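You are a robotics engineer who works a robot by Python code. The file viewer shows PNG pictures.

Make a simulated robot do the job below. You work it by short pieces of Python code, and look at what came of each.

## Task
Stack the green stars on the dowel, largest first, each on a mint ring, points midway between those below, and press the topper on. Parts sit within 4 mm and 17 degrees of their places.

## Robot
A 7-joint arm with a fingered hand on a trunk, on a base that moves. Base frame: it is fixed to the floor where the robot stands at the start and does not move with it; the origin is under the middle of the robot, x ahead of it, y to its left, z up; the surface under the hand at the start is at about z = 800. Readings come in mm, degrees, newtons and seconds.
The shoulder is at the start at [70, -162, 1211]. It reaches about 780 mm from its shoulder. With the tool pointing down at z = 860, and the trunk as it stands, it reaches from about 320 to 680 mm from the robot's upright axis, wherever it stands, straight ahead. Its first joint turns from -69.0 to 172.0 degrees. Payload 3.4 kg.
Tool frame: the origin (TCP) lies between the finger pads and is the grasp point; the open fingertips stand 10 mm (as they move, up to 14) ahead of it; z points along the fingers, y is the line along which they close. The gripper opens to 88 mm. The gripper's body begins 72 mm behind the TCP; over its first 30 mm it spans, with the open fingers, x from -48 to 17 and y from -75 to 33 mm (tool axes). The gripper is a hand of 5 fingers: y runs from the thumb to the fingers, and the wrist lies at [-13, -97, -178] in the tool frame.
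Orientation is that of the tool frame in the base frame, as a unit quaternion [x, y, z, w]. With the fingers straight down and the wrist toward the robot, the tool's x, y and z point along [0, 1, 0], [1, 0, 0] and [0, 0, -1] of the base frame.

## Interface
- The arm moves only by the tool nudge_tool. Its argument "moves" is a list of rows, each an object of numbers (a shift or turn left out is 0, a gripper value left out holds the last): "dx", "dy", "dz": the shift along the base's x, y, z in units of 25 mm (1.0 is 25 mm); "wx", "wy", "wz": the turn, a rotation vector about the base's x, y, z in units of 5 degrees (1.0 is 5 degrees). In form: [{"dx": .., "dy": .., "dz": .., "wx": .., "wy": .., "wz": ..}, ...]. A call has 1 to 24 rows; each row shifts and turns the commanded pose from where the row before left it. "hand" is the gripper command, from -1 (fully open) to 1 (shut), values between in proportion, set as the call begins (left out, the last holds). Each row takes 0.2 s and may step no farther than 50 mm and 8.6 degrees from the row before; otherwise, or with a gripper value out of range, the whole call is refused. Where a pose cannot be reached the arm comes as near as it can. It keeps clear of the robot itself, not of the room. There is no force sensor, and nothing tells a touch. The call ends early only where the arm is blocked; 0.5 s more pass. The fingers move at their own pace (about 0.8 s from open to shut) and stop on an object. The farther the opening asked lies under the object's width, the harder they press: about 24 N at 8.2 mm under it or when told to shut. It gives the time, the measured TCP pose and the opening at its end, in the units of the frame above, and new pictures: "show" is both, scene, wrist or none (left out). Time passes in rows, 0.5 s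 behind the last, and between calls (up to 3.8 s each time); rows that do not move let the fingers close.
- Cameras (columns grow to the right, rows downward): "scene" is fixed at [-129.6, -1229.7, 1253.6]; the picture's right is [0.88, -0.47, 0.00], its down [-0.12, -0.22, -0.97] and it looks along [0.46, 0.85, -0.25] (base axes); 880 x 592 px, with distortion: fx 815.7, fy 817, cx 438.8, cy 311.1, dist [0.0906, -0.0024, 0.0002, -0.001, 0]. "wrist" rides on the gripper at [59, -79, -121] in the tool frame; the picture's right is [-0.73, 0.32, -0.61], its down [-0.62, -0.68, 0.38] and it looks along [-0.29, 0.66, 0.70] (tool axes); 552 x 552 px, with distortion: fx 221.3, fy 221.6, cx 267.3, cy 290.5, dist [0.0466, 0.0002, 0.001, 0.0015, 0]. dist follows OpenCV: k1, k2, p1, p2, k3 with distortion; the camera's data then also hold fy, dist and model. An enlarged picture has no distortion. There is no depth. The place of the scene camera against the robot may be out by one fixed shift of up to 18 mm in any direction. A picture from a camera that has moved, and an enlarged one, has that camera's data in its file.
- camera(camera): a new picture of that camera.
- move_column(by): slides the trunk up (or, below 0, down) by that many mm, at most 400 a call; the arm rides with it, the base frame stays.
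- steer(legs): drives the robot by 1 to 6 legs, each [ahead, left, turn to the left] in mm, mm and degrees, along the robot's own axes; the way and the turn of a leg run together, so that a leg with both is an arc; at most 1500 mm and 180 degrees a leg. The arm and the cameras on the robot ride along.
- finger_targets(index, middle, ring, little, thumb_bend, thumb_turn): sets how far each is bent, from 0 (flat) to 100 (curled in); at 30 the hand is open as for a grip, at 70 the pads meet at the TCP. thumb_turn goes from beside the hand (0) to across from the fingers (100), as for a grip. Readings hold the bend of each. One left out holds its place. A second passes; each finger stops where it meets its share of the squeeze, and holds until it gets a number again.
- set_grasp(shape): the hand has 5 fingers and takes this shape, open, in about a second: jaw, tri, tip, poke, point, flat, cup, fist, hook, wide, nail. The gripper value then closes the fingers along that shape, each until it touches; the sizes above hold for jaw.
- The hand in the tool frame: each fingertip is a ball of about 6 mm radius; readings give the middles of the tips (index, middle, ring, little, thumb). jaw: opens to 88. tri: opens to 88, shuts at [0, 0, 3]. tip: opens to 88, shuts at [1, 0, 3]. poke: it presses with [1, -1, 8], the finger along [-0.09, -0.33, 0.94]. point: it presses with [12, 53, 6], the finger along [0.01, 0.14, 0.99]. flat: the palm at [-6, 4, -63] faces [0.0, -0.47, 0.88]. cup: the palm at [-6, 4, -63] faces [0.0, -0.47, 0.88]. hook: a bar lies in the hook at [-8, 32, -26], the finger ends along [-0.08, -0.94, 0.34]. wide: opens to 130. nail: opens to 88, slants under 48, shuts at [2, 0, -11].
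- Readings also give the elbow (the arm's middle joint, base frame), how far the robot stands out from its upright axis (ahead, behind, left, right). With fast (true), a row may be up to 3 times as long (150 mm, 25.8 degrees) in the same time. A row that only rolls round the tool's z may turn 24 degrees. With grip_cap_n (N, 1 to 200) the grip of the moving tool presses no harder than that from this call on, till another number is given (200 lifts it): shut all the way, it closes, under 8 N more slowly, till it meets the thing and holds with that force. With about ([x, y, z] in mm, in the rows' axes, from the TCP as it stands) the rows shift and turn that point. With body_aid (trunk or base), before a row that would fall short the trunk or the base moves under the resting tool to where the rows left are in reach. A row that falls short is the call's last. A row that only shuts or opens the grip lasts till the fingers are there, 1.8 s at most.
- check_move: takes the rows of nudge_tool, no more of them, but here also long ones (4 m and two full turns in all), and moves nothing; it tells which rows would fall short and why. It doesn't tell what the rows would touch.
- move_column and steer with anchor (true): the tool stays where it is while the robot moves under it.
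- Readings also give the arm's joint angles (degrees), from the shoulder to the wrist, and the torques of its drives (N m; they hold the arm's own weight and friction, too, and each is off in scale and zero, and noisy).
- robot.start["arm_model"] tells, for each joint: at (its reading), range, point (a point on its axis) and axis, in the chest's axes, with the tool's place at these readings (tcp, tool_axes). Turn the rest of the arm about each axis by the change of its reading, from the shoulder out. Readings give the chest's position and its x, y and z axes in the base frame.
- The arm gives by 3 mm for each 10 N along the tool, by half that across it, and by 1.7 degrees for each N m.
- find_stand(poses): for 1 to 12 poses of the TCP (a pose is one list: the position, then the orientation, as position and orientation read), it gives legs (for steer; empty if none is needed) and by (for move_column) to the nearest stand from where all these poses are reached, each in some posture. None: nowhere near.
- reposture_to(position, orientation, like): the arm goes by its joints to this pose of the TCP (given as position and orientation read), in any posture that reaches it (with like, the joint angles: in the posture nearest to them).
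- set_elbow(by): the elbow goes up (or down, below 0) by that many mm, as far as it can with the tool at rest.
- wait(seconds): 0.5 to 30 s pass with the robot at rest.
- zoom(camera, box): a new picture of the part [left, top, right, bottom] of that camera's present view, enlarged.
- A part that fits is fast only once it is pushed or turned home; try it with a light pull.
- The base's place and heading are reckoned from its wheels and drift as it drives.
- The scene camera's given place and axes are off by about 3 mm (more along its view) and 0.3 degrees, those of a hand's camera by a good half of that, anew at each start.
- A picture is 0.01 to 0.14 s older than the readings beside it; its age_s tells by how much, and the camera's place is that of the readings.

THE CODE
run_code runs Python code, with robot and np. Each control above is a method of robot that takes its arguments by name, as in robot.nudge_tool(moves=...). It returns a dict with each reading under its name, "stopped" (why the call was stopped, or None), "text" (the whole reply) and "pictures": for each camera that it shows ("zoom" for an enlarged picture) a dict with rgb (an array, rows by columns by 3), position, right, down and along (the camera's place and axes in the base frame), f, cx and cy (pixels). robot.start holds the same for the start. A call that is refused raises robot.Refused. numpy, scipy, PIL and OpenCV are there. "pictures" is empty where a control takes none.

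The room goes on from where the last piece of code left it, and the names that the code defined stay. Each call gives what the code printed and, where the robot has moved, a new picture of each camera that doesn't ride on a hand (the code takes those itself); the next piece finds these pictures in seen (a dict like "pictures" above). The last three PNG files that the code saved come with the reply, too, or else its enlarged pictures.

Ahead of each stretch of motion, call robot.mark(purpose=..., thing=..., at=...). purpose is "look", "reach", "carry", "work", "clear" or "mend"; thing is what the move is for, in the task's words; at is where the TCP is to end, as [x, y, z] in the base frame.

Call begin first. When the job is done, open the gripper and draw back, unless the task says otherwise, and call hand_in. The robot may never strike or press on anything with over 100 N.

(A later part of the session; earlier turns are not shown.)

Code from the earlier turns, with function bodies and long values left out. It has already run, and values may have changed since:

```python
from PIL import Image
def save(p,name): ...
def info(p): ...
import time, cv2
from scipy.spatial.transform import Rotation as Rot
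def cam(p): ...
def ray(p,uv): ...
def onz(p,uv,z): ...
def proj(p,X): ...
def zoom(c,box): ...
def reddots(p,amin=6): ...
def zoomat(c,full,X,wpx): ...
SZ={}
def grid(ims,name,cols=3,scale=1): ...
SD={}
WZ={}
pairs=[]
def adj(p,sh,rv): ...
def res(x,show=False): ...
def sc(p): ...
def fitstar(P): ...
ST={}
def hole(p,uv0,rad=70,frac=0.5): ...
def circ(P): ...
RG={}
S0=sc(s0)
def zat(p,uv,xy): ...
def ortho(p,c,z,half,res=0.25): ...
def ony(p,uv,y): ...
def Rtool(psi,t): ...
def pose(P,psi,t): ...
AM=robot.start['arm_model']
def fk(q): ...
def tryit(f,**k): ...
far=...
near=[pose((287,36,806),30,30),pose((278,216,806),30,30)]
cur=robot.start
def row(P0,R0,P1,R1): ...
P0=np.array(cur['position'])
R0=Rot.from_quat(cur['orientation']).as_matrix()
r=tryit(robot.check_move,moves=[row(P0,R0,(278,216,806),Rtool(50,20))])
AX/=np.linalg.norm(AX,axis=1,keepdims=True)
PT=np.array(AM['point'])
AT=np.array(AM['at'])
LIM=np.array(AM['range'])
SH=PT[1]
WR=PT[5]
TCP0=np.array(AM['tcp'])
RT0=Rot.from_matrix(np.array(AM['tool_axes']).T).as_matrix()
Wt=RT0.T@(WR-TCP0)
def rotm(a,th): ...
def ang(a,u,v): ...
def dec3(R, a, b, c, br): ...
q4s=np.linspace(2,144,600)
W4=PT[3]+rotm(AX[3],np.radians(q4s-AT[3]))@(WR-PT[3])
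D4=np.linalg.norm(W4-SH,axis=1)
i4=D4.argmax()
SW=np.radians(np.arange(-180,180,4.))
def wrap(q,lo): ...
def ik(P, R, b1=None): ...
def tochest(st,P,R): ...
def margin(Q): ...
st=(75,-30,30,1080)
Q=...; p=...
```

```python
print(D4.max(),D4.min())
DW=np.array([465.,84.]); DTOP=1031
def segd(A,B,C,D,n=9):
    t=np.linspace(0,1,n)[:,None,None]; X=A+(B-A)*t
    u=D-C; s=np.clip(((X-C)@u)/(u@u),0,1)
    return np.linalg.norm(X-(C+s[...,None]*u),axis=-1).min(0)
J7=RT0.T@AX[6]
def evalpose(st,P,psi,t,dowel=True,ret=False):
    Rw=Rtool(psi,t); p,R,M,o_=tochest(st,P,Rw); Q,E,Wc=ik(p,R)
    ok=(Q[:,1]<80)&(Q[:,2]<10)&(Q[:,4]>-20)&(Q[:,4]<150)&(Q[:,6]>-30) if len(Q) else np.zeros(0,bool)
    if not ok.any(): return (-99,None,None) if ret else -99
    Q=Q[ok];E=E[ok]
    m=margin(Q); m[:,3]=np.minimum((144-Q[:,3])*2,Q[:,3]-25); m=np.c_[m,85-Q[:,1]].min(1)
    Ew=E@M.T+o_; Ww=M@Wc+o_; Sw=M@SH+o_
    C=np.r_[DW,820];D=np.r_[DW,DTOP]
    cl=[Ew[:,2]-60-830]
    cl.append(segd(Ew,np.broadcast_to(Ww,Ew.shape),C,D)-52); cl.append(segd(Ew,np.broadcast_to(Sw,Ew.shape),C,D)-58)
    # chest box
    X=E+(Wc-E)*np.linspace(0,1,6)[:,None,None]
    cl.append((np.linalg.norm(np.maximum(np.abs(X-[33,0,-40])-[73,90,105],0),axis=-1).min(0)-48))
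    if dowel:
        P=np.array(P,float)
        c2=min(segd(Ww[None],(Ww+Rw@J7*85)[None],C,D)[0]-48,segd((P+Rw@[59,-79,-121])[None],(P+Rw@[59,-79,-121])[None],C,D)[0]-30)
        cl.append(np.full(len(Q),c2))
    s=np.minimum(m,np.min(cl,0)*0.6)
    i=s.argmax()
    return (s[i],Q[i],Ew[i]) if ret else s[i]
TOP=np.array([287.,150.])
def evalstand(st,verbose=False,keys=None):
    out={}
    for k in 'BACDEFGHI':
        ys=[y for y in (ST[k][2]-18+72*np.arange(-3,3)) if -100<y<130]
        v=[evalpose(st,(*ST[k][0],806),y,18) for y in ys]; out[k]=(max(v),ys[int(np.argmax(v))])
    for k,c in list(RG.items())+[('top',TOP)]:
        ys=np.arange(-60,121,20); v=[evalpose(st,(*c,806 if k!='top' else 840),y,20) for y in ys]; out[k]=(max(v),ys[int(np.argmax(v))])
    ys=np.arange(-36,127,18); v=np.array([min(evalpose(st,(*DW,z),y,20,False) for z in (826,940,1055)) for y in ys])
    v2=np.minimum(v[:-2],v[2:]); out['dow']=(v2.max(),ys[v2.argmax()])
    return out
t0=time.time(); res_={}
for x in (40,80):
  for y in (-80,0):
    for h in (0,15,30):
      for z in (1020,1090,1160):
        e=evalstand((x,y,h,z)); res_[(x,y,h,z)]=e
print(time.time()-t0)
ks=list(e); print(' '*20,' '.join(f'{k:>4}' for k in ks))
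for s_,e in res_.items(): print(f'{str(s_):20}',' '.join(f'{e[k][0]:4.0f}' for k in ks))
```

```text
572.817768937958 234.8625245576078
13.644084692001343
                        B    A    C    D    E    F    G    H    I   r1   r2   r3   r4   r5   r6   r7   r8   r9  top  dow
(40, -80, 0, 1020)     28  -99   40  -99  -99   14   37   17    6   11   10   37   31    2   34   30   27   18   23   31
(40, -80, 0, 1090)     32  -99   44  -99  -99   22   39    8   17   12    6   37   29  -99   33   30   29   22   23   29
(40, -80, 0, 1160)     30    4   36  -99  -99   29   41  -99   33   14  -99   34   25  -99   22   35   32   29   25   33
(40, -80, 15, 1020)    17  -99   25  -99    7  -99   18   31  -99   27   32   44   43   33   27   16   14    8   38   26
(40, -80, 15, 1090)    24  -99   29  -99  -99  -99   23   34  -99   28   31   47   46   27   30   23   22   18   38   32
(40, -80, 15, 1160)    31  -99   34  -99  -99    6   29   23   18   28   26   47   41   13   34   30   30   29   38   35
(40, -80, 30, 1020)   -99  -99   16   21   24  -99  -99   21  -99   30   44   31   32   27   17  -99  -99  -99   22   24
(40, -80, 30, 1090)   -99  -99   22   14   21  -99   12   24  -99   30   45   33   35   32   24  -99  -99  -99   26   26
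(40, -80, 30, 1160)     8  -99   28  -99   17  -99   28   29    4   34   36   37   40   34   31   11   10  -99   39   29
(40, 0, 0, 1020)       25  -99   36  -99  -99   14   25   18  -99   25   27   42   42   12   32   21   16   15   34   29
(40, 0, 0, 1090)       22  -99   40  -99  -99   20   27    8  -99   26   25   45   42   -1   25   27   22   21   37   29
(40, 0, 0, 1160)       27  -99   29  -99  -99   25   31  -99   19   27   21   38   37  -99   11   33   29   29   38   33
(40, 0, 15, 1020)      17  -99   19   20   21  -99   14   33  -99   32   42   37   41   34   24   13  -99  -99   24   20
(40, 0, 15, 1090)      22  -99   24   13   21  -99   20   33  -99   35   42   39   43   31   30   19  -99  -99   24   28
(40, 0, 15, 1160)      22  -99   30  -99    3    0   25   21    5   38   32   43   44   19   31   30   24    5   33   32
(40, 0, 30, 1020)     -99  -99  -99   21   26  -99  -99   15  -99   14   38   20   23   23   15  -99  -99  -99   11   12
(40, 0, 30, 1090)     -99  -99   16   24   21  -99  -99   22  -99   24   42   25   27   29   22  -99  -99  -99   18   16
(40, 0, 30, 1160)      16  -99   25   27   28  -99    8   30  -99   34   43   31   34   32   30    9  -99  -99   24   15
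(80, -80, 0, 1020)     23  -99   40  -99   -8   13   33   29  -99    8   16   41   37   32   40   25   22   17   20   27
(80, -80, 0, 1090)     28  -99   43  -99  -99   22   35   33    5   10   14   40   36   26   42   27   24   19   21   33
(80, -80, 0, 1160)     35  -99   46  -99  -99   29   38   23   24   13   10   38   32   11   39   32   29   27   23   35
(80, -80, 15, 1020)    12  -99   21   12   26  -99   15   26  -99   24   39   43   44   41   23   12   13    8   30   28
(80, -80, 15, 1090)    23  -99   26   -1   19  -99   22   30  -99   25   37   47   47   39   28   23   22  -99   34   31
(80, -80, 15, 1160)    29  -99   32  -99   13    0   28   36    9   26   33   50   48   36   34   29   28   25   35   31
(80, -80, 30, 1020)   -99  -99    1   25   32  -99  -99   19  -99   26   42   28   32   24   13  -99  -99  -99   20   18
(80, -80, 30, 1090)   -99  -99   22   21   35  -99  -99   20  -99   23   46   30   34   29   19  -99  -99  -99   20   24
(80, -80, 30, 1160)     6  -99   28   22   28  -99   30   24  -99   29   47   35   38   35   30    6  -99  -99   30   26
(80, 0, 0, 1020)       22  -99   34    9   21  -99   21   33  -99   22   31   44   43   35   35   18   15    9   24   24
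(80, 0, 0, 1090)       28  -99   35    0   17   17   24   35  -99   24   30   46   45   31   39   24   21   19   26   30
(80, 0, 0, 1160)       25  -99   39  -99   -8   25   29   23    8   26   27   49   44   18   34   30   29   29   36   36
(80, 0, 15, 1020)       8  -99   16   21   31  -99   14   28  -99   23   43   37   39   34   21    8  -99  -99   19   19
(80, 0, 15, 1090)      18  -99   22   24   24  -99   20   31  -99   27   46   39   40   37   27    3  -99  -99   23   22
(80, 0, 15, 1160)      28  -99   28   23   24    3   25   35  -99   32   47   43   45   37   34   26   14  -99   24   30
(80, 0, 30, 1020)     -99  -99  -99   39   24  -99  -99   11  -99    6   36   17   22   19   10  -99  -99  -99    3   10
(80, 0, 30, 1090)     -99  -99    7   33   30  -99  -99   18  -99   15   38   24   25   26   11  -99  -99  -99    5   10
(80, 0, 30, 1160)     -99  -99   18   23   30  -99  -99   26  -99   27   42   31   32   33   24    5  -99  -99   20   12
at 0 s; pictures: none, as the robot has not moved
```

```python
print(' '*20,' '.join(f'{k:>4}' for k in ks))
for s3 in [(0,0,0),(75,0,8),(75,0,12),(75,0,16),(90,-10,10),(60,0,15)]:
    for z in (1130,1170,1211,1250,1290):
        e=evalstand((*s3,z)); res_[(*s3,z)]=e
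        print(f'{str((*s3,z)):20}',' '.join(f'{e[k][0]:4.0f}' for k in ks))
for s_ in [(75,0,12,1170),(75,0,12,1250),(0,0,0,1211)]:
    print(f'{str(s_):20}',' '.join(f'{res_[s_][k][1]:4.0f}' for k in ks))
```

```text
B    A    C    D    E    F    G    H    I   r1   r2   r3   r4   r5   r6   r7   r8   r9  top  dow
(0, 0, 0, 1130)         6  -99   30  -99  -99   24   34  -99   24   29   -1   38   28  -99  -99   33   27   25   39   34
(0, 0, 0, 1170)       -99  -99   33  -99  -99   28   36  -99   35   29   -7   33   19  -99  -99   36   31   30   39   34
(0, 0, 0, 1211)       -99   19   35  -99  -99   32   38  -99   45   29  -99   28    4  -99  -99   40   35   35   39   34
(0, 0, 0, 1250)       -99   27   31  -99  -99   28   23  -99   47   29  -99   25  -99  -99  -99   40   40   39   40   34
(0, 0, 0, 1290)       -99   33   17  -99  -99   31   27  -99   50   28  -99   13  -99  -99  -99   36   44   44   40   34
(75, 0, 8, 1130)       28  -99   29   12   23   10   23   37  -99   32   39   47   49   34   35   26   26  -99   25   25
(75, 0, 8, 1170)       26  -99   32   -7   13   13   27   30    5   32   35   49   49   27   35   31   31   21   34   28
(75, 0, 8, 1211)       28  -99   37  -99  -99   27   31   19   21   34   31   50   45   15   30   35   37   31   39   24
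(75, 0, 8, 1250)       29  -99   29  -99  -99   21   34    2   37   34   29   41   42  -99   18   39   41   34   40   25
(75, 0, 8, 1290)       14   11   31  -99  -99   26   37  -99   42   34   14   38   33  -99  -10   45   44   37   43   28
(75, 0, 12, 1130)      26  -99   26   21   24  -99   23   38  -99   32   45   43   45   37   33   27    7  -99   24   25
(75, 0, 12, 1170)      28  -99   30   10   21   13   25   34    2   35   40   44   47   32   33   31   28    9   29   30
(75, 0, 12, 1211)      25  -99   34  -99    8   18   29   25   18   37   32   47   45   22   34   36   36   27   38   28
(75, 0, 12, 1250)      29  -99   32  -99  -99   22   33   11   35   37   30   45   46    7   23   40   40   27   41   20
(75, 0, 12, 1290)      19   13   30  -99  -99   27   35  -99   42   37   21   38   38  -99    5   45   43   32   44   23
(75, 0, 16, 1130)      23  -99   25   26   23  -99   23   33  -99   30   47   40   42   38   30   19  -99  -99   24   25
(75, 0, 16, 1170)      28  -99   29   20   26    7   26   36  -99   33   45   42   43   36   35   26   18    1   25   30
(75, 0, 16, 1211)      20  -99   32    5   17   20   29   29   16   37   37   43   46   28   36   34   31   17   37   29
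(75, 0, 16, 1250)      25  -99   28  -99   -4   24   32   17   32   40   31   47   48   15   27   40   34   23   41   14
(75, 0, 16, 1290)      22    9   30  -99  -99   28   32  -99   42   39   27   39   39  -99   11   45   38   26   44   18
(90, -10, 10, 1130)    26  -99   27   21   23  -99   23   38  -99   31   42   45   48   41   31   26   23  -99   24   27
(90, -10, 10, 1170)    30  -99   31   11   25   12   26   39    2   32   40   46   49   35   37   31   31    5   31   31
(90, -10, 10, 1211)    27  -99   35  -99   13   18   30   31   18   33   34   49   48   27   37   36   36   30   36   32
(90, -10, 10, 1250)    28  -99   38  -99  -99   29   34   19   34   33   31   48   46   14   30   40   40   28   40   18
(90, -10, 10, 1290)    26   13   30  -99  -99   26   38   -5   43   34   23   38   37  -99   15   45   43   32   42   22
(60, 0, 15, 1130)      25  -99   26   18   25  -99   23   37  -99   33   44   42   42   34   32   22    2  -99   24   23
(60, 0, 15, 1170)      23  -99   29    6   17    4   26   30    4   36   38   41   45   28   33   30   23    6   30   28
(60, 0, 15, 1211)      24  -99   33  -99    1   20   29   20   19   39   31   45   46   17   30   36   34   18   40   21
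(60, 0, 15, 1250)      28  -99   32  -99  -99   23   33    3   36   40   30   43   43   -3   18   40   38   26   43   22
(60, 0, 15, 1290)      12   12   32  -99  -99   28   30  -99   41   39   19   38   36  -99  -99   45   42   31   45   25
(75, 0, 12, 1170)     -11  -32   33  -29  -48  -60   53  -34   60   80   40   60   20  -40  -40    0    0  -20   80   54
(75, 0, 12, 1250)     -83  -32   33  -29  -48  -60   53  -34   60   80   20   40    0  -40  -60  -20   20  -40   80   36
(0, 0, 0, 1211)       -83  -32  -39  -29  -48   12   53  -34   60   60  -60    0  -20  -60  -60  -20    0    0   60   18
at 0 s; pictures: none, as the robot has not moved
```

```python
for y in (-560,-580,-600): print('board top corner',ony(S0,[(791,273)],y).round())
def tow(st,X):
    M=Rot.from_euler('z',st[2],degrees=True).as_matrix(); return np.array(X)@M.T+[st[0],st[1],st[3]]
q0=np.array(robot.start['joint angles'])
for st in [(80,-5,12,1211)]:
  for P,psi in [((582,-289,900),0),((582,-289,900),20),((582,-289,1000),10),((460,-196,900),20),((613,35,900),40),((520,-200,1050),20)]:
    s,q,e=evalpose(st,P,psi,20,True,True); print(P,psi,round(s),None if q is None else q.round())
    if q is None: continue
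    for a in np.linspace(0,1,6):
        T,R,pts=fk(q0+(q-q0)*a); print('     ',tow(st,T).round(),tow(st,pts[5]).round(),tow(st,pts[3]).round())
```

```text
board top corner [[ 725. -560. 1056.]]
board top corner [[ 700. -580. 1062.]]
board top corner [[ 674. -600. 1068.]]
(582, -289, 900) 0 17 [-18.  68.   8. 103.  71. -43.  26.]
      [ 582. -217. 1066.] [ 490. -250. 1244.] [ 322. -304. 1438.]
      [ 603. -233. 1050.] [ 499. -274. 1219.] [ 317. -364. 1386.]
      [ 616. -253. 1027.] [ 504. -299. 1190.] [ 304. -409. 1321.]
      [ 617. -274.  994.] [ 504. -324. 1156.] [ 285. -436. 1248.]
      [ 605. -288.  951.] [ 498. -346. 1113.] [ 261. -443. 1172.]
      [ 582. -289.  900.] [ 485. -362. 1063.] [ 234. -430. 1098.]
(582, -289, 900) 20 21 [ -5.  64.   5.  91.  90. -57. -10.]
      [ 582. -217. 1066.] [ 490. -250. 1244.] [ 322. -304. 1438.]
      [ 616. -257. 1065.] [ 504. -285. 1231.] [ 309. -369. 1385.]
      [ 630. -297. 1045.] [ 513. -321. 1209.] [ 293. -416. 1317.]
      [ 624. -322. 1005.] [ 518. -355. 1175.] [ 278. -440. 1237.]
      [ 606. -321.  952.] [ 519. -380. 1126.] [ 265. -440. 1155.]
      [ 582. -289.  900.] [ 516. -390. 1063.] [ 255. -415. 1075.]
(582, -289, 1000) 10 -99 None
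(460, -196, 900) 20 -99 None
(613, 35, 900) 40 41 [  77.   44. -101.   93.   81.  -29.   29.]
      [ 582. -217. 1066.] [ 490. -250. 1244.] [ 322. -304. 1438.]
      [ 584. -324. 1058.] [ 464. -353. 1219.] [ 257. -398. 1376.]
      [ 580. -333.  982.] [ 460. -383. 1138.] [ 243. -444. 1272.]
      [ 596. -238.  908.] [ 497. -328. 1060.] [ 288. -436. 1176.]
      [612. -92. 883.] [ 551. -214. 1033.] [ 371. -378. 1131.]
      [613.  35. 900.] [ 585.  -83. 1063.] [ 451. -289. 1154.]
(520, -200, 1050) 20 -99 None
at 0 s; pictures: none, as the robot has not moved
```

```python
def evalpose(st,P,psi,t,dowel=True,ret=False):
    Rw=Rtool(psi,t); p,R,M,o_=tochest(st,P,Rw); Q,E,Wc=ik(p,R)
    ok=(Q[:,1]<80)&(Q[:,2]<25)&(Q[:,4]>-30)&(Q[:,4]<160)&(Q[:,6]>-90) if len(Q) else np.zeros(0,bool)
    if not ok.any(): return (-99,None,None) if ret else -99
    Q=Q[ok];E=E[ok]
    m=margin(Q); m[:,3]=np.minimum((144-Q[:,3])*1.5,Q[:,3]-20); m=np.c_[m,80-Q[:,1]].min(1)
    Ew=E@M.T+o_; Ww=M@Wc+o_; Sw=M@SH+o_
    C=np.r_[DW,820];D=np.r_[DW,DTOP]
    cl=[Ew[:,2]-60-830]
    cl.append(segd(Ew,np.broadcast_to(Ww,Ew.shape),C,D)-52); cl.append(segd(Ew,np.broadcast_to(Sw,Ew.shape),C,D)-58)
    X=E+(Wc-E)*np.linspace(0,1,6)[:,None,None]
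    cl.append((np.linalg.norm(np.maximum(np.abs(X-[33,0,-40])-[73,90,105],0),axis=-1).min(0)-48))
    if dowel:
        P=np.array(P,float)
        c2=min(segd(Ww[None],(Ww+Rw@J7*85)[None],C,D)[0]-48,segd((P+Rw@[59,-79,-121])[None],(P+Rw@[59,-79,-121])[None],C,D)[0]-30)
        cl.append(np.full(len(Q),c2))
    s=np.minimum(m,np.min(cl,0)*0.6)
    i=s.argmax()
    return (s[i],Q[i],Ew[i]) if ret else s[i]
def evalstand(st):
    out={}
    for k in 'BACDEFGHI':
        ys=[y for y in (ST[k][2]-18+72*np.arange(-3,3)) if -70<y<110]
        v=[min(evalpose(st,(*ST[k][0],z),y,18) for z in (806,850)) for y in ys]; out[k]=(max(v),ys[int(np.argmax(v))])
    for k,c in list(RG.items())+[('top',TOP)]:
        ys=np.arange(-40,101,20); v=[min(evalpose(st,(*c,z),y,20) for z in (806,850)) for y in ys]; out[k]=(max(v),ys[int(np.argmax(v))])
    ys=np.arange(-18,109,18); v=np.array([min(evalpose(st,(*DW,z),y,20,False) for z in (826,940,1055)) for y in ys])
    v2=np.minimum(v[:-2],v[2:]); out['dow']=(v2.max(),ys[v2.argmax()])
    return out
t0=time.time(); res_={}
print(' '*20,' '.join(f'{k:>4}' for k in ks))
for s3 in [(30,-110,0),(60,-120,0),(100,-100,5),(100,-60,10),(110,-40,5),(120,-40,0),(100,-90,15),(80,-20,12)]:
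    for z in (1060,1120,1180,1240,1300):
        e=evalstand((*s3,z)); res_[(*s3,z)]=e
        print(f'{str((*s3,z)):20}',' '.join(f'{e[k][0]:4.0f}' for k in ks),e['dow'][1])
print(time.time()-t0)
```

```text
B    A    C    D    E    F    G    H    I   r1   r2   r3   r4   r5   r6   r7   r8   r9  top  dow
(30, -110, 0, 1060)    26  -99   40  -99  -99   13   38    2   14    6  -99   31   23  -99   33   29   27   25   18   27 18
(30, -110, 0, 1120)    30  -99   43  -99  -99   18   38  -99   19    7  -99   29   20  -99   30   30   29   27   19   28 36
(30, -110, 0, 1180)    33   20   33  -99  -99   24   41  -99   29    8  -99   25    7  -99   15   33   33   30   21   26 18
(30, -110, 0, 1240)    13   24   24  -99  -99   30   43  -99   36    8  -99   19  -99  -99  -99   37   35   33   21   26 18
(30, -110, 0, 1300)   -99   29   27  -99  -99   37   47  -99   40    6  -99  -99  -99  -99  -99   43   39   37   20   22 18
(60, -120, 0, 1060)    22  -99   42  -99  -99   12   33   29    9    3    1   32   27   15   39   26   31   25   15   27 36
(60, -120, 0, 1120)    26  -99   45  -99  -99   18   38   20   15    4  -99   31   24  -99   42   27   32   27   16   28 36
(60, -120, 0, 1180)    31   22   46  -99  -99   23   40  -99   25    6  -99   28   19  -99   35   30   35   30   18   26 36
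(60, -120, 0, 1240)    34   26   33  -99  -99   30   42  -99   32    7  -99   23  -99  -99   17   34   37   31   19   23 18
(60, -120, 0, 1300)     7   30   25  -99  -99   36   46  -99   37    5  -99   12  -99  -99  -99   41   39   37   18   23 18
(100, -100, 5, 1060)   15  -99   29  -99   18    7   13   26  -99    8   21   43   41   41   31   17   22   18   20   32 36
(100, -100, 5, 1120)   20  -99   31  -99    9   19   19   28  -99   10   19   44   41   36   32   19   25   19   22   32 36
(100, -100, 5, 1180)   26  -99   34  -99  -99   24   28   32   10   12   15   42   38   32   35   24   28   22   23   33 54
(100, -100, 5, 1240)   33    5   39  -99  -99   30   33   25   24   14    7   38   33   11   39   32   31   26   25   32 36
(100, -100, 5, 1300)   31   20   38  -99  -99   36   37  -99   32   13  -99   33   21  -99   25   38   37   35   26   32 36
(100, -60, 10, 1060)   13  -99   19   14   33  -99    8   26  -99   20   36   43   43   39   21   13   13    5   22   23 54
(100, -60, 10, 1120)   19  -99   22   10   25    0   14   29  -99   21   34   44   46   41   25   19   16   14   25   28 54
(100, -60, 10, 1180)   25  -99   27  -99   21    3   23   33  -99   23   31   46   46   40   30   25   23   19   32   30 54
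(100, -60, 10, 1240)   31  -99   32  -99  -99   31   28   34   14   24   27   49   46   26   36   31   28   29   34   29 54
(100, -60, 10, 1300)   23    9   38  -99  -99   35   34    8   32   24   10   39   37  -99   28   38   39   33   35   33 54
(110, -40, 5, 1060)    14  -99   22   12   33    1   10   28  -99   17   33   43   43   42   26   13   16    9   22   25 54
(110, -40, 5, 1120)    20  -99   25    9   24    5   15   30  -99   19   31   46   45   42   27   19   18   12   23   28 54
(110, -40, 5, 1180)    26  -99   29  -99   22   23   23   34  -99   21   29   48   46   40   32   25   21   18   31   29 54
(110, -40, 5, 1240)    31  -99   34  -99  -99   29   28   32   12   23   25   48   44   25   37   31   30   28   33   28 72
(110, -40, 5, 1300)    17   15   39  -99  -99   33   33    4   31   25   14   39   37  -99   25   38   38   34   34   32 54
(120, -40, 0, 1060)    16  -99   27    5   30    4   11   28  -99   12   27   44   42   42   31   17   17   14   22   27 54
(120, -40, 0, 1120)    20  -99   28    1   21   19   16   31  -99   14   25   45   44   41   30   19   22   16   24   27 54
(120, -40, 0, 1180)    26  -99   32  -99   18   23   25   34  -99   17   23   46   43   38   35   25   25   18   27   31 54
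(120, -40, 0, 1240)    33  -99   37  -99  -99   28   29   30   14   19   19   42   38   22   37   31   30   27   30   30 54
(120, -40, 0, 1300)    18   21   38  -99  -99   33   34   -5   32   22    8   38   31  -99   24   38   37   37   31   33 54
(100, -90, 15, 1060)   13  -99   17   15   38  -99    4   27  -99   20   38   42   44   37   22   13   10    6   24   23 54
(100, -90, 15, 1120)   18  -99   22    7   30  -99   10   27  -99   21   36   45   46   37   22   18   15   10   29   30 54
(100, -90, 15, 1180)   25  -99   26  -99   19    4   20   31    0   22   33   47   48   39   28   26   20   20   32   31 54
(100, -90, 15, 1240)   31  -99   32  -99  -99   25   29   35   16   23   28   47   48   31   34   31   30   25   34   30 54
(100, -90, 15, 1300)   34    7   37  -99  -99   35   34   18   30   22    7   41   38   -1   35   39   39   33   33   34 54
(80, -20, 12, 1060)    13  -99   16   22   28  -99   13   29  -99   26   43   39   41   36   20   14    8    3   23   24 54
(80, -20, 12, 1120)    19  -99   20   21   20  -99   16   32  -99   28   42   41   42   38   25   20   16    6   24   26 54
(80, -20, 12, 1180)    24  -99   25    2   23    8   21   35  -99   32   39   43   43   35   30   25   24   24   26   27 54
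(80, -20, 12, 1240)    24  -99   30  -99  -99   28   26   25   10   33   31   43   44   19   33   31   32   29   39   27 54
(80, -20, 12, 1300)   -99    7   30  -99  -99   34   32  -99   29   32   19   38   37  -99   11   38   38   33   43   31 54
27.292920112609863
at 0 s; pictures: none, as the robot has not moved
```

```python
LOG=[]
def upd(r,show=True):
    global cur
    if 'position' in r: cur=r; LOG.append({k:v for k,v in r.items() if k not in('pictures','text')})
    if show:
        print('stopped:',r.get('stopped'),'| P',r.get('position'),'w',r.get('gripper_width'),'q',r.get('joint angles'),'elb',r.get('elbow'),'t',r.get('time'))
    return r
robot.mark(purpose='reach',thing='mint ring',at=[409,-210,807])
r=upd(robot.set_grasp(shape='tip')); print(r['text'])
zc=zoom('scene',[390,130,570,280]); 
def gam(p,g=0.6): return np.clip(((p['rgb'] if isinstance(p,dict) else p)/255.)**g*255,0,255).astype(np.uint8)
Image.fromarray(gam(zc)).save('c.png')
w1=robot.camera(camera='wrist')['pictures']['wrist']
Image.fromarray(gam(zoom('wrist',[190,210,450,470]))).save('d.png')
st=(55,-110,0,1211)
for P,psi in [((409,-210,900),-20),((409,-210,900),0)]:
    s,q,e=evalpose(st,P,psi,20,True,True); print(P,psi,round(s),None if q is None else q.round())
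    if q is None: continue
    for a in np.linspace(0,1,6):
        T,R,pts=fk(q0+(q-q0)*a); print('     ',tow(st,T).round(),tow(st,pts[5]).round(),tow(st,pts[3]).round())
```

```text
stopped: None | P [447.2, -316.1, 1063.6] w 87.8 q [-18.6, 144.7, -14.4, 122.5, 53.2, -8.0, 89.8] elb [176.8, -347.3, 1439.0] t 0.9
time: 0.9
position: [447.2, -316.1, 1063.6]
orientation: [0.707, 0.707, 0.0, -0.001]
gripper_width: 87.8
shape: tip
bend: [31.0, 90.0, 92.0, 92.0, 33.0, 97.0]
fingertips: [[0.7, 48.9, 1.7], [-7.0, -3.2, -34.3], [-20.4, -6.8, -41.9], [-30.5, -7.6, -47.1], [-0.1, -50.8, 1.3]]
joint angles: [-18.6, 144.7, -14.4, 122.5, 53.2, -8.0, 89.8]
joint torques: [8.83, 7.35, 2.64, -2.11, -0.08, 0.02, 0.19]
elbow: [176.8, -347.3, 1439.0]
trunk travel left (down, up): [-697.0, 243.0]
robot x, y, heading: [-0.4, 2.6, -0.0]
stands out: [504.0, 261.0, 261.0, 416.0]
chest position: [1.3, -3.0, 1210.7]
chest axes: [[1.0, 0.0, -0.0003], [0.0, 1.0, 0.002], [0.0003, -0.002, 1.0]]
(409, -210, 900) -20 -99 None
(409, -210, 900) 0 2 [  94.   52. -141.  143.    2.  -60.  132.]
      [ 502. -422. 1066.] [ 405. -434. 1244.] [ 229. -453. 1438.]
      [ 429. -511. 1026.] [ 322. -508. 1198.] [ 134. -529. 1381.]
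      [ 394. -469.  940.] [ 290. -490. 1112.] [ 104. -571. 1280.]
      [ 400. -354.  888.] [ 302. -412. 1056.] [ 149. -578. 1191.]
      [ 405. -248.  884.] [ 315. -328. 1047.] [ 240. -553. 1161.]
      [ 409. -210.  900.] [ 312. -283. 1063.] [ 329. -503. 1205.]
at 1 s; pictures: scene, c.png, d.png
```

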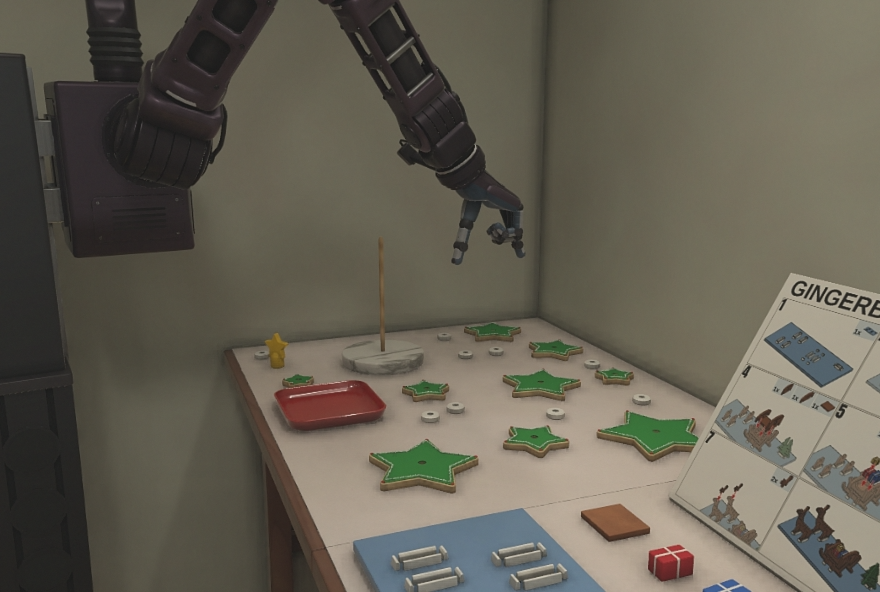

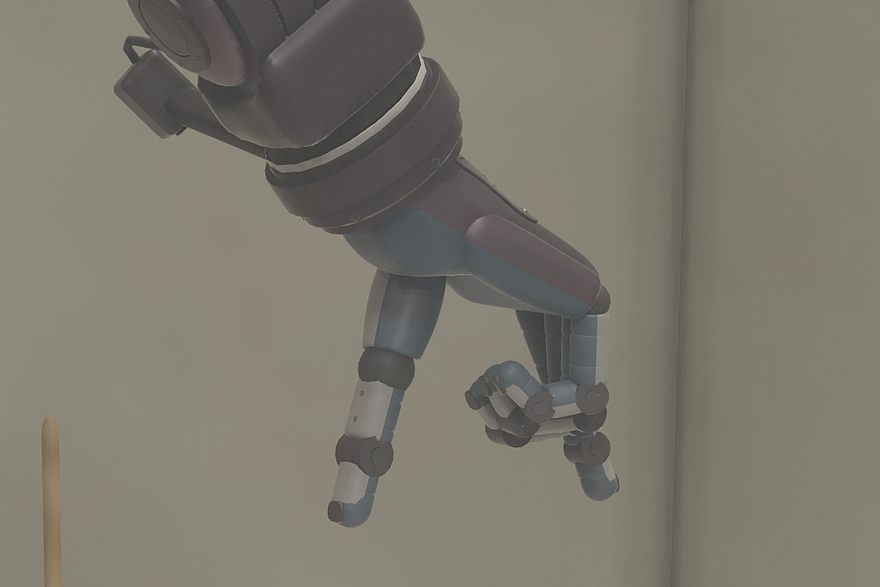

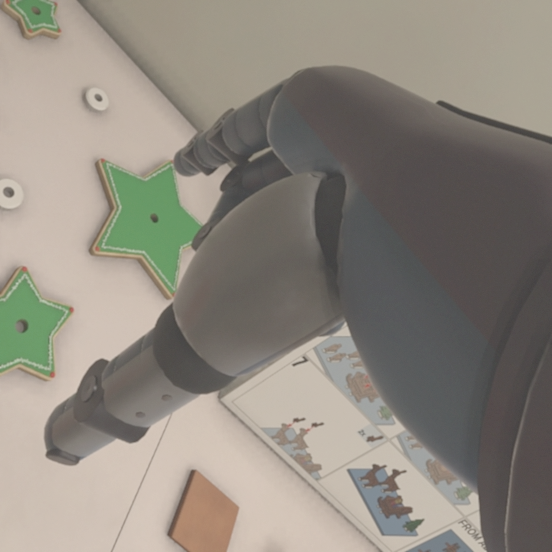

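```python
from scipy.interpolate import CubicSpline, PchipInterpolator, BSpline
pc=sc(zc)
def intool(p,uv,xt):
    X=ony(p,[uv],cur['position'][1]+xt)[0]; R=Rot.from_quat(cur['orientation']).as_matrix(); return R.T@(X-cur['position'])
for n,uv,xt in [('thumb tip',(352,505),0),('index tip',(599,481),0.7),('mid DIP',(518,430),-7),('mid PIP',(590,415),-8),('lit PIP',(592,398),-35),('lit DIP',(540,404),-33),('idx DIP',(587,450),2),('idx palm',(470,300),10),('thumb base',(405,280),2),('cam',(150,95),59)]:
    print(n,intool(pc,uv,xt).round(1))
def handsph(w):
    y=w/2+6; S=[]
    for a in np.linspace(0,1,7): S.append([*(np.array([0,-y,4])*(1-a)+np.array([1,-32,-80])*a),6.5+5.5*a])
    for a in np.linspace(0,1,6): S.append([*(np.array([1,y,4])*(1-a)+np.array([8,27,-58])*a),6.5+2*a])
    S+=[[-8,24,-24,7],[-8,5,-22,7],[-7,-3,-34,6],[-21,24,-28,7],[-21,2,-28,7],[-35,22,-35,7],[-32,5,-36,7],[-22,25,-45,8],[-35,22,-50,8]]
    for x in (5,-15,-35): S+=[[x,20,-63,12],[x,0,-73,13],[x,-20,-88,14]]
    for d,r in ((0,46),(30,46),(55,40),(80,35)): S.append([*(Wt+J7*d),r])
    S.append([62,-85,-128,22]); S.append([35,-70,-125,15])
    return np.array(S,float)
def bez(C,n=400):
    C=np.array(C,float); k=min(3,len(C)-1); m=len(C)-k
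    t=np.r_[[0]*k,np.linspace(0,1,m+1),[1]*k]
    return BSpline(t,C,k)(np.linspace(0,1,n))
def mkpath(C,vmax=36,acc=11,wmax=7.5,v0=4,v1=3):
    # C rows: x,y,z,psi,tilt (control points). returns rows of poses, eased
    X=bez(C); d=np.diff(X,axis=0)
    ds=np.maximum(np.linalg.norm(d[:,:3],axis=1),np.hypot(d[:,3],d[:,4])*vmax/wmax)+1e-9
    s=np.r_[0,np.cumsum(ds)]; L=s[-1]
    sm=(s[1:]+s[:-1])/2
    v=np.minimum(vmax,np.minimum(np.sqrt(v0**2+2*acc*sm),np.sqrt(v1**2+2*acc*0.7*(L-sm))))
    T=np.r_[0,np.cumsum(ds/v)]; n=max(1,int(np.ceil(T[-1])))
    tt=np.linspace(0,T[-1],n+1)
    return np.stack([np.interp(tt,T,X[:,i]) for i in range(5)],1)
def rate(st,path,verbose=False):
    v=[evalpose(st,p[:3],p[3],p[4],False,True) for p in path]
    if verbose:
        for p,a in zip(path,v): print(p.round(),round(a[0]),None if a[1] is None else a[1].round())
    return min(a[0] for a in v)
def carryC(P,psi0,t,psi1,end,via=None):
    P=np.array(P,float); end=np.array(end,float); u=(P[:2]-end[:2]); L=np.linalg.norm(u); u/=L
    C=[[*P,psi0,t],[*P[:2],P[2]+45,psi0,t]]
    if via is None: C.append([*(end[:2]+u*min(L,max(L*0.5,170))),end[2]+5,psi0+(psi1-psi0)*0.7,t])
    else: C+=via
    C+=[[*(end[:2]+u*50),end[2]+5,psi1,t],[*end,psi1,t]]
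    return C
for st in [(55,-110,0,1211),(80,-115,0,1211),(60,-110,0,1250),(80,-110,0,1280),(80,-100,0,1300)]:
    out=[]
    for P,p0,p1 in [((409,-210),0,45),((661,-420),-11,36),((460,-196),10,45),((320,-357),-32,72),((320,-357),40,72),((582,-289),0,45),((639,-170),33,36)]:
        via=None
        if P[0]==320: via=[[480,-280,870,(p0+p1)/2,20],[510,-120,1060,p1,20]]
        pa=mkpath(carryC((*P,806),p0,20,p1,(*DW,1055),via)); out.append(round(rate(st,pa)))
    print(st,out)
```

```text
thumb tip [ -0.  -52.9   0.6]
index tip [ 0.7 46.2  1. ]
mid DIP [ -7.    7.5 -21. ]
mid PIP [ -8.   35.9 -24.1]
lit PIP [-35.   18.3 -34.9]
lit DIP [-33.   -0.8 -34.1]
idx DIP [  2.   41.7 -10.1]
idx palm [ 10.1  -1.9 -63.6]
thumb base [  2.1 -32.2 -72.8]
cam [  59.2  -97.5 -131.7]
(55, -110, 0, 1211) [4, 26, 20, 6, 18, 29, 32]
(80, -115, 0, 1211) [-99, 24, 12, 2, 18, 27, 31]
(60, -110, 0, 1250) [9, 26, 23, 16, 21, 30, 27]
(80, -110, 0, 1280) [9, 25, 21, 23, 23, 31, 27]
(80, -100, 0, 1300) [12, 12, 24, 24, 24, 31, 18]
at 1 s; pictures: none, as the robot has not moved
```

```python
robot.mark(purpose='reach',thing='mint ring',at=[582,-289,807])
r=upd(robot.steer(legs=[[55,-110,0]])); print(r['text'])
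def stand():
    c=cur['chest position']; a=np.array(cur['chest axes'])[0]
    return (c[0],c[1],np.degrees(np.arctan2(a[1],a[0])),c[2])
st=stand(); print(st)
q0=np.array(cur['joint angles'])
p,R,M,o_=tochest(st,(582,-289,880),Rtool(15,20)); Q,E,Wc=ik(p,R)
ok=(Q[:,1]<90)&(Q[:,4]>0)
for q,e in list(zip(Q[ok],E[ok]))[::2]: print(q.round(),(M@e+o_).round())
w2=robot.camera(camera='wrist')['pictures']['wrist']; save(w2,'w.png')
```

```text
stopped: None | P [502.0, -424.2, 1065.5] w 87.8 q [-18.5, 144.8, -14.5, 122.5, 53.3, -7.9, 89.8] elb [228.9, -456.4, 1437.3] t 2.8
time: 2.8
position: [502.0, -424.2, 1065.5]
orientation: [0.707, 0.707, 0.0, -0.001]
gripper_width: 87.8
shape: tip
bend: [31.0, 93.0, 95.0, 96.0, 30.0, 97.0]
fingertips: [[0.7, 48.9, 1.7], [-7.1, -2.4, -39.8], [-20.3, -6.4, -45.1], [-30.1, -6.2, -51.9], [-0.1, -50.8, 1.3]]
joint angles: [-18.5, 144.8, -14.5, 122.5, 53.3, -7.9, 89.8]
joint torques: [8.75, 7.28, 2.58, -2.04, -0.06, 0.05, 0.18]
elbow: [228.9, -456.4, 1437.3]
trunk travel left (down, up): [-697.0, 243.0]
robot x, y, heading: [56.0, -107.5, -0.1]
stands out: [504.0, 261.0, 261.0, 415.0]
chest position: [55.3, -110.8, 1211.5]
chest axes: [[1.0, 0.0002, -0.0001], [-0.0002, 1.0, 0.0016], [0.0001, -0.0016, 1.0]]
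(55.3, -110.8, np.float64(0.011459155749827723), 1211.5)
[ 87. -22. 121.  94. 133.  80.  83.] [ 420. -179. 1182.]
[ 92. -18. 129.  94. 129.  76.  79.] [ 425. -193. 1203.]
[ 96. -15. 136.  94. 125.  71.  75.] [ 429. -210. 1223.]
[100. -11. 142.  94. 122.  65.  72.] [ 431. -229. 1240.]
[ 100.   47. -143.   94.   77.   -3.   51.] [ 349. -484. 1227.]
[  94.   51. -132.   94.   82.   -9.   41.] [ 337. -496. 1208.]
[  87.   54. -121.   94.   81.  -16.   37.] [ 325. -506. 1187.]
[  78.   56. -108.   94.   79.  -22.   33.] [ 313. -512. 1165.]
[ 69.  57. -94.  94.  77. -28.  30.] [ 302. -515. 1142.]
[ 59.  57. -80.  94.  75. -34.  28.] [ 292. -514. 1118.]
[ 50.  55. -66.  94.  72. -40.  25.] [ 282. -510. 1094.]
[ 42.  53. -54.  94.  69. -46.  21.] [ 274. -502. 1071.]
[ 35.  49. -43.  94.  66. -52.  18.] [ 268. -492. 1048.]
[ 31.  45. -33.  94.  63. -57.  15.] [ 262. -478. 1027.]
[ 27.  40. -25.  94.  60. -63.  12.] [ 259. -461. 1007.]
[ 25.  35. -18.  94.  57. -68.   8.] [ 257. -442.  990.]
[ 23.  30. -11.  94.  53. -73.   4.] [ 256. -421.  975.]
[ 22.  25.  -4.  94.  49. -78.   0.] [ 258. -398.  962.]
at 3 s; pictures: scene, w.png
```

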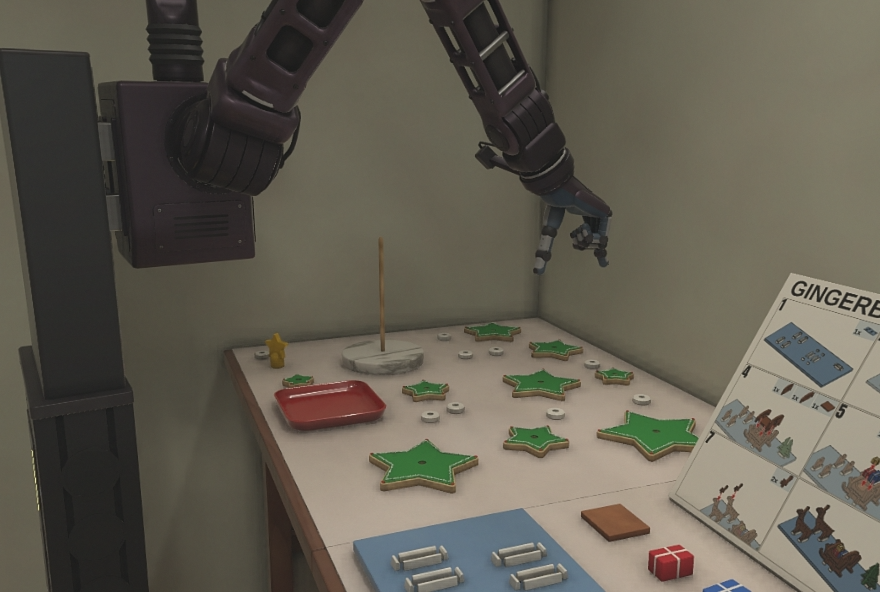

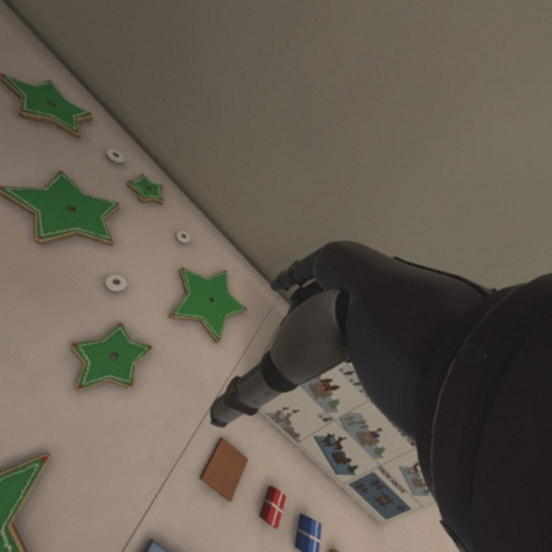

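```python
RDOT=dict(zip('BACDEFGHI',80-7*np.arange(9.))); RNOT=dict(zip('BACDEFGHI',47-3.5*np.arange(9.)))
SP={k:np.array([*ST[k][0],ST[k][2]]) for k in ST}   # x,y,angle in world
ZD=809.4
def dotsof(k,sp=None,z=None):
    sp=SP[k] if sp is None else sp; a=np.radians(sp[2]+72*np.arange(5))
    return np.c_[sp[0]+RDOT[k]*np.cos(a),sp[1]+RDOT[k]*np.sin(a),np.full(5,ZD if z is None else z)]
def lite(p): return {k:v for k,v in p.items() if k!='rgb'}
VIEWS=[]  # dict(P,R,stand,obs=[(pic,uv,key)])
standid=1; FR={0:np.zeros(3),1:np.zeros(3)}; XW=np.zeros(6)
def r2w(X,sid=None):
    f=FR[standid if sid is None else sid]; M=Rot.from_euler('z',f[2],degrees=True).as_matrix()
    return (np.array(X,float)-[465,84,0])@M.T+[465+f[0],84+f[1],0]
def w2r(X,sid=None):
    f=FR[standid if sid is None else sid]; M=Rot.from_euler('z',f[2],degrees=True).as_matrix()
    return (np.array(X,float)-[465+f[0],84+f[1],0])@M+[465,84,0]
def wc(p,Rt=None,xw=None):
    # wrist picture corrected for its mount, in the robot's reported frame
    Rt=Rot.from_quat(cur['orientation']).as_matrix() if Rt is None else Rt; xw=XW if xw is None else xw
    return adj(p,Rt@xw[:3],Rt@xw[3:])
def visible(p,X,m=6):
    c,R,K,d=cam(p); Y=(np.array(X,float).reshape(-1,3)-c)@R.T
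    uv=proj(p,np.array(X,float).reshape(-1,3)); H,Wd=p['rgb'].shape[:2]
    return (Y[:,2]>0.4*np.linalg.norm(Y,axis=1))&(uv[:,0]>m)&(uv[:,0]<Wd-m)&(uv[:,1]>m)&(uv[:,1]<H-m)
def zoomw(full,X,wpx=92):
    u,v=proj(wc(full),X); l=int(np.clip(u-wpx/2,0,552-wpx)); t=int(np.clip(v-wpx/2,0,552-wpx))
    return zoom('wrist',[l,t,l+wpx,t+wpx])
def dotnear(p,pc_,X,tol=4.0):
    c,R,K,d=cam(pc_); dep=(X-c)@R[2]; s=p['f']/dep
    d=reddots(p,max(6,int(2.0*s*s)))
    if not len(d): return None
    uv=proj(pc_,X); e=np.linalg.norm(d[:,:2]-uv,axis=1); j=e.argmin()
    if e[j]>tol*s*1.2 or min(d[j,0],d[j,1],p['rgb'].shape[1]-d[j,0],p['rgb'].shape[0]-d[j,1])<3*s: return None
    return d[j,:2]
ONTABLE=list('BACDEFGHI')
def record(tol=4.0,maxd=620):
    full=robot.camera(camera='wrist')['pictures']['wrist']; obs=[]
    for k in ONTABLE:
        D=w2r(dotsof(k)); vis=visible(wc(full),D,10)&(np.linalg.norm(D-full['position'],axis=1)<maxd)
        for j in np.nonzero(vis)[0]:
            p=zoomw(full,D[j]); uv=dotnear(p,wc(p),D[j],tol)
            if uv is not None: obs.append((lite(p),uv,(k,int(j))))
    VIEWS.append(dict(P=np.array(cur['position']),R=Rot.from_quat(cur['orientation']).as_matrix(),sid=standid,obs=obs))
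    print('view',len(VIEWS)-1,'dots',len(obs)); return full
# view 0 from the start pictures
obs=[]
for k,j,uv in pairs:
    X=onz(WZ[k],uv,ZD); jj=int(np.linalg.norm(dotsof(k)-X,axis=1).argmin()); obs.append((lite(WZ[k]),uv,(k,jj)))
VIEWS.append(dict(P=np.array(robot.start['position']),R=Rot.from_quat(robot.start['orientation']).as_matrix(),sid=0,obs=obs))
SOBS=[]
for k in SD:
    for uv in SD[k][0]:
        X=onz(sc(SZ[k]),uv,ZD); SOBS.append((lite(SZ[k]),uv,(k,int(np.linalg.norm(dotsof(k)-X,axis=1).argmin()))))
record(6)
for p,uv,(k,j) in VIEWS[-1]['obs']: print(k,j,(onz(p,uv,ZD)-dotsof(k)[j]).round(1)[:2],end='; ')
like=np.array([55,56,-74,94,73,-37,26.])
for a in np.linspace(0,1,9):
    T,R,pts=fk(q0+(like-q0)*a); print('     ',tow(st,T).round(),tow(st,pts[5]).round(),tow(st,pts[3]).round())
bp=[(378,521)]
for uv in [(257,408),(380,523),(437,505)]: print(onz(w2,uv,800))
```

```text
view 1 dots 22
B 0 [ 2.1 -2.8]; B 1 [ 1.9 -2.3]; B 2 [ 1.4 -2.4]; B 3 [ 1.1 -2.8]; B 4 [ 1.6 -3.1]; A 4 [-0.2 -1.8]; C 0 [ 2.8 -0.3]; C 2 [ 2.  -0.6]; C 3 [ 2.2 -1. ]; C 4 [ 2.7 -0.7]; E 2 [3.7 0.8]; E 3 [3.7 0.4]; F 0 [ 0.7 -2. ]; F 1 [ 0.8 -1.9]; F 2 [ 0.6 -1.9]; F 3 [ 0.5 -2. ]; F 4 [ 0.6 -2. ]; H 0 [ 3.7 -1.2]; H 1 [ 3.7 -1.1]; H 2 [ 3.5 -1. ]; H 3 [ 3.4 -1.1]; H 4 [ 3.5 -1.2];       [ 502. -423. 1067.] [ 405. -435. 1244.] [ 230. -453. 1439.]
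      [ 500. -488. 1074.] [ 384. -490. 1241.] [ 184. -500. 1411.]
      [ 490. -533. 1057.] [ 366. -531. 1218.] [ 150. -538. 1367.]
      [ 484. -552. 1020.] [ 358. -554. 1179.] [ 132. -564. 1312.]
      [ 489. -541.  973.] [ 366. -556. 1134.] [ 133. -577. 1253.]
      [ 506. -503.  929.] [ 389. -538. 1091.] [ 153. -579. 1197.]
      [ 531. -441.  896.] [ 425. -500. 1058.] [ 189. -568. 1151.]
      [ 557. -365.  879.] [ 467. -445. 1042.] [ 236. -545. 1120.]
      [ 580. -283.  879.] [ 507. -379. 1042.] [ 290. -511. 1107.]
[ 542.49903003 -608.3323164   800.        ]
[ 491.15769706 -981.7768686   800.        ]
[  595.1853808  -1236.43545415   800.        ]
at 3 s; pictures: 082_zoom.png, 083_zoom.png, 084_zoom.png
```

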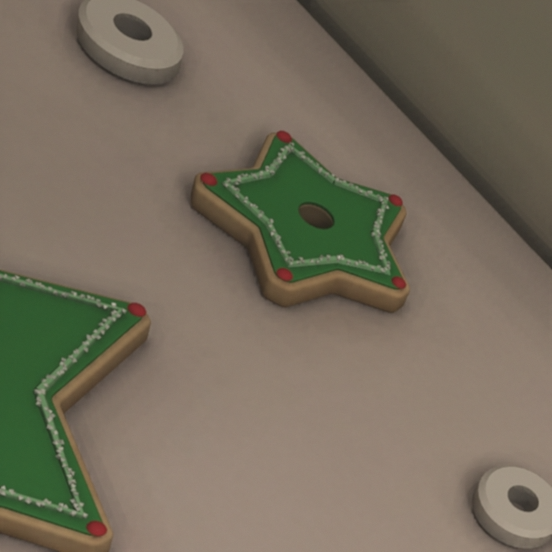

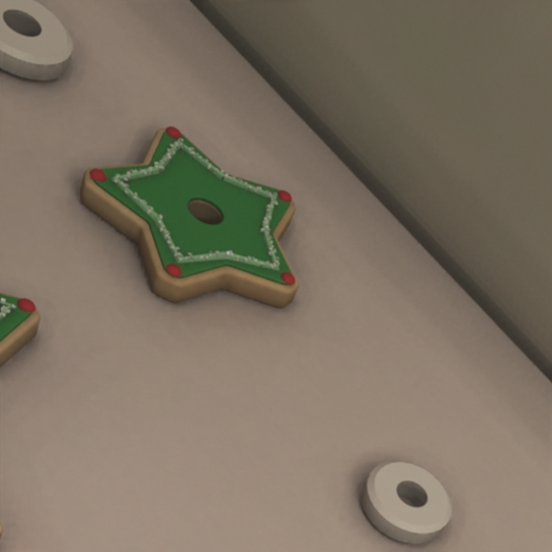

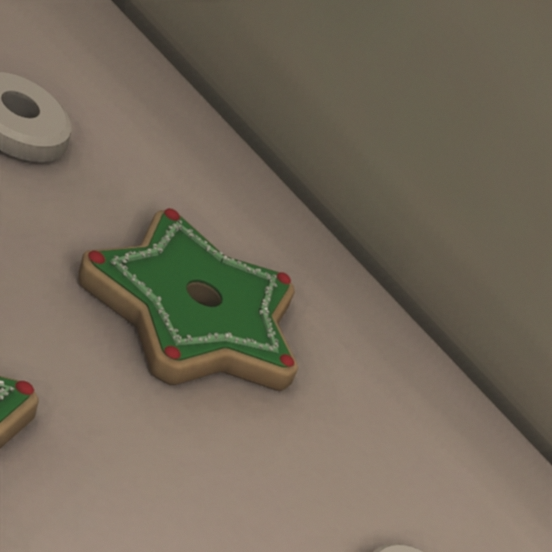

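```python
TR=22.
CMD=np.array([578,-292,885,15,TR])
ps=pose(CMD[:3],CMD[3],CMD[4])
robot.mark(purpose='reach',thing='mint ring',at=[583,-290,807])
r=upd(robot.reposture_to(position=ps[:3],orientation=ps[3:],like=[48,55,-63,94,72,-40,24])); print(r['text'])
def meas():
    R=Rot.from_quat(cur['orientation']).as_matrix(); e=Rot.from_matrix(R@Rtool(0,0).T).as_euler('ZXY',degrees=True)
    return np.r_[cur['position'],e]
print(meas().round(2))
w=record(); Image.fromarray(gam(w,0.8)).save('w.png')
```

```text
stopped: None | P [579.3, -292.3, 885.8] w 87.8 q [45.1, 55.6, -59.0, 94.3, 74.0, -42.3, 21.9] elb [273.6, -510.7, 1084.4] t 6.5
time: 6.5
position: [579.3, -292.3, 885.8]
orientation: [0.598, 0.778, 0.118, -0.153]
gripper_width: 87.8
shape: tip
bend: [31.0, 93.0, 95.0, 96.0, 30.0, 97.0]
fingertips: [[0.1, 48.3, 2.4], [-7.1, -2.4, -39.8], [-20.3, -6.4, -45.1], [-30.1, -6.2, -51.9], [-0.1, -50.8, 1.3]]
joint angles: [45.1, 55.6, -59.0, 94.3, 74.0, -42.3, 21.9]
joint torques: [10.56, 6.33, 5.56, 2.84, -0.01, 0.45, 0.19]
elbow: [273.6, -510.7, 1084.4]
trunk travel left (down, up): [-697.0, 243.0]
robot x, y, heading: [56.0, -107.5, -0.1]
stands out: [578.0, 261.0, 261.0, 478.0]
chest position: [56.4, -110.6, 1213.1]
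chest axes: [[1.0, 0.0002, -0.0006], [-0.0002, 1.0, 0.002], [0.0006, -0.002, 1.0]]
[ 579.3  -292.3   885.8    14.91   22.28   -0.04]
view 2 dots 20
at 7 s; pictures: scene, w.png
```

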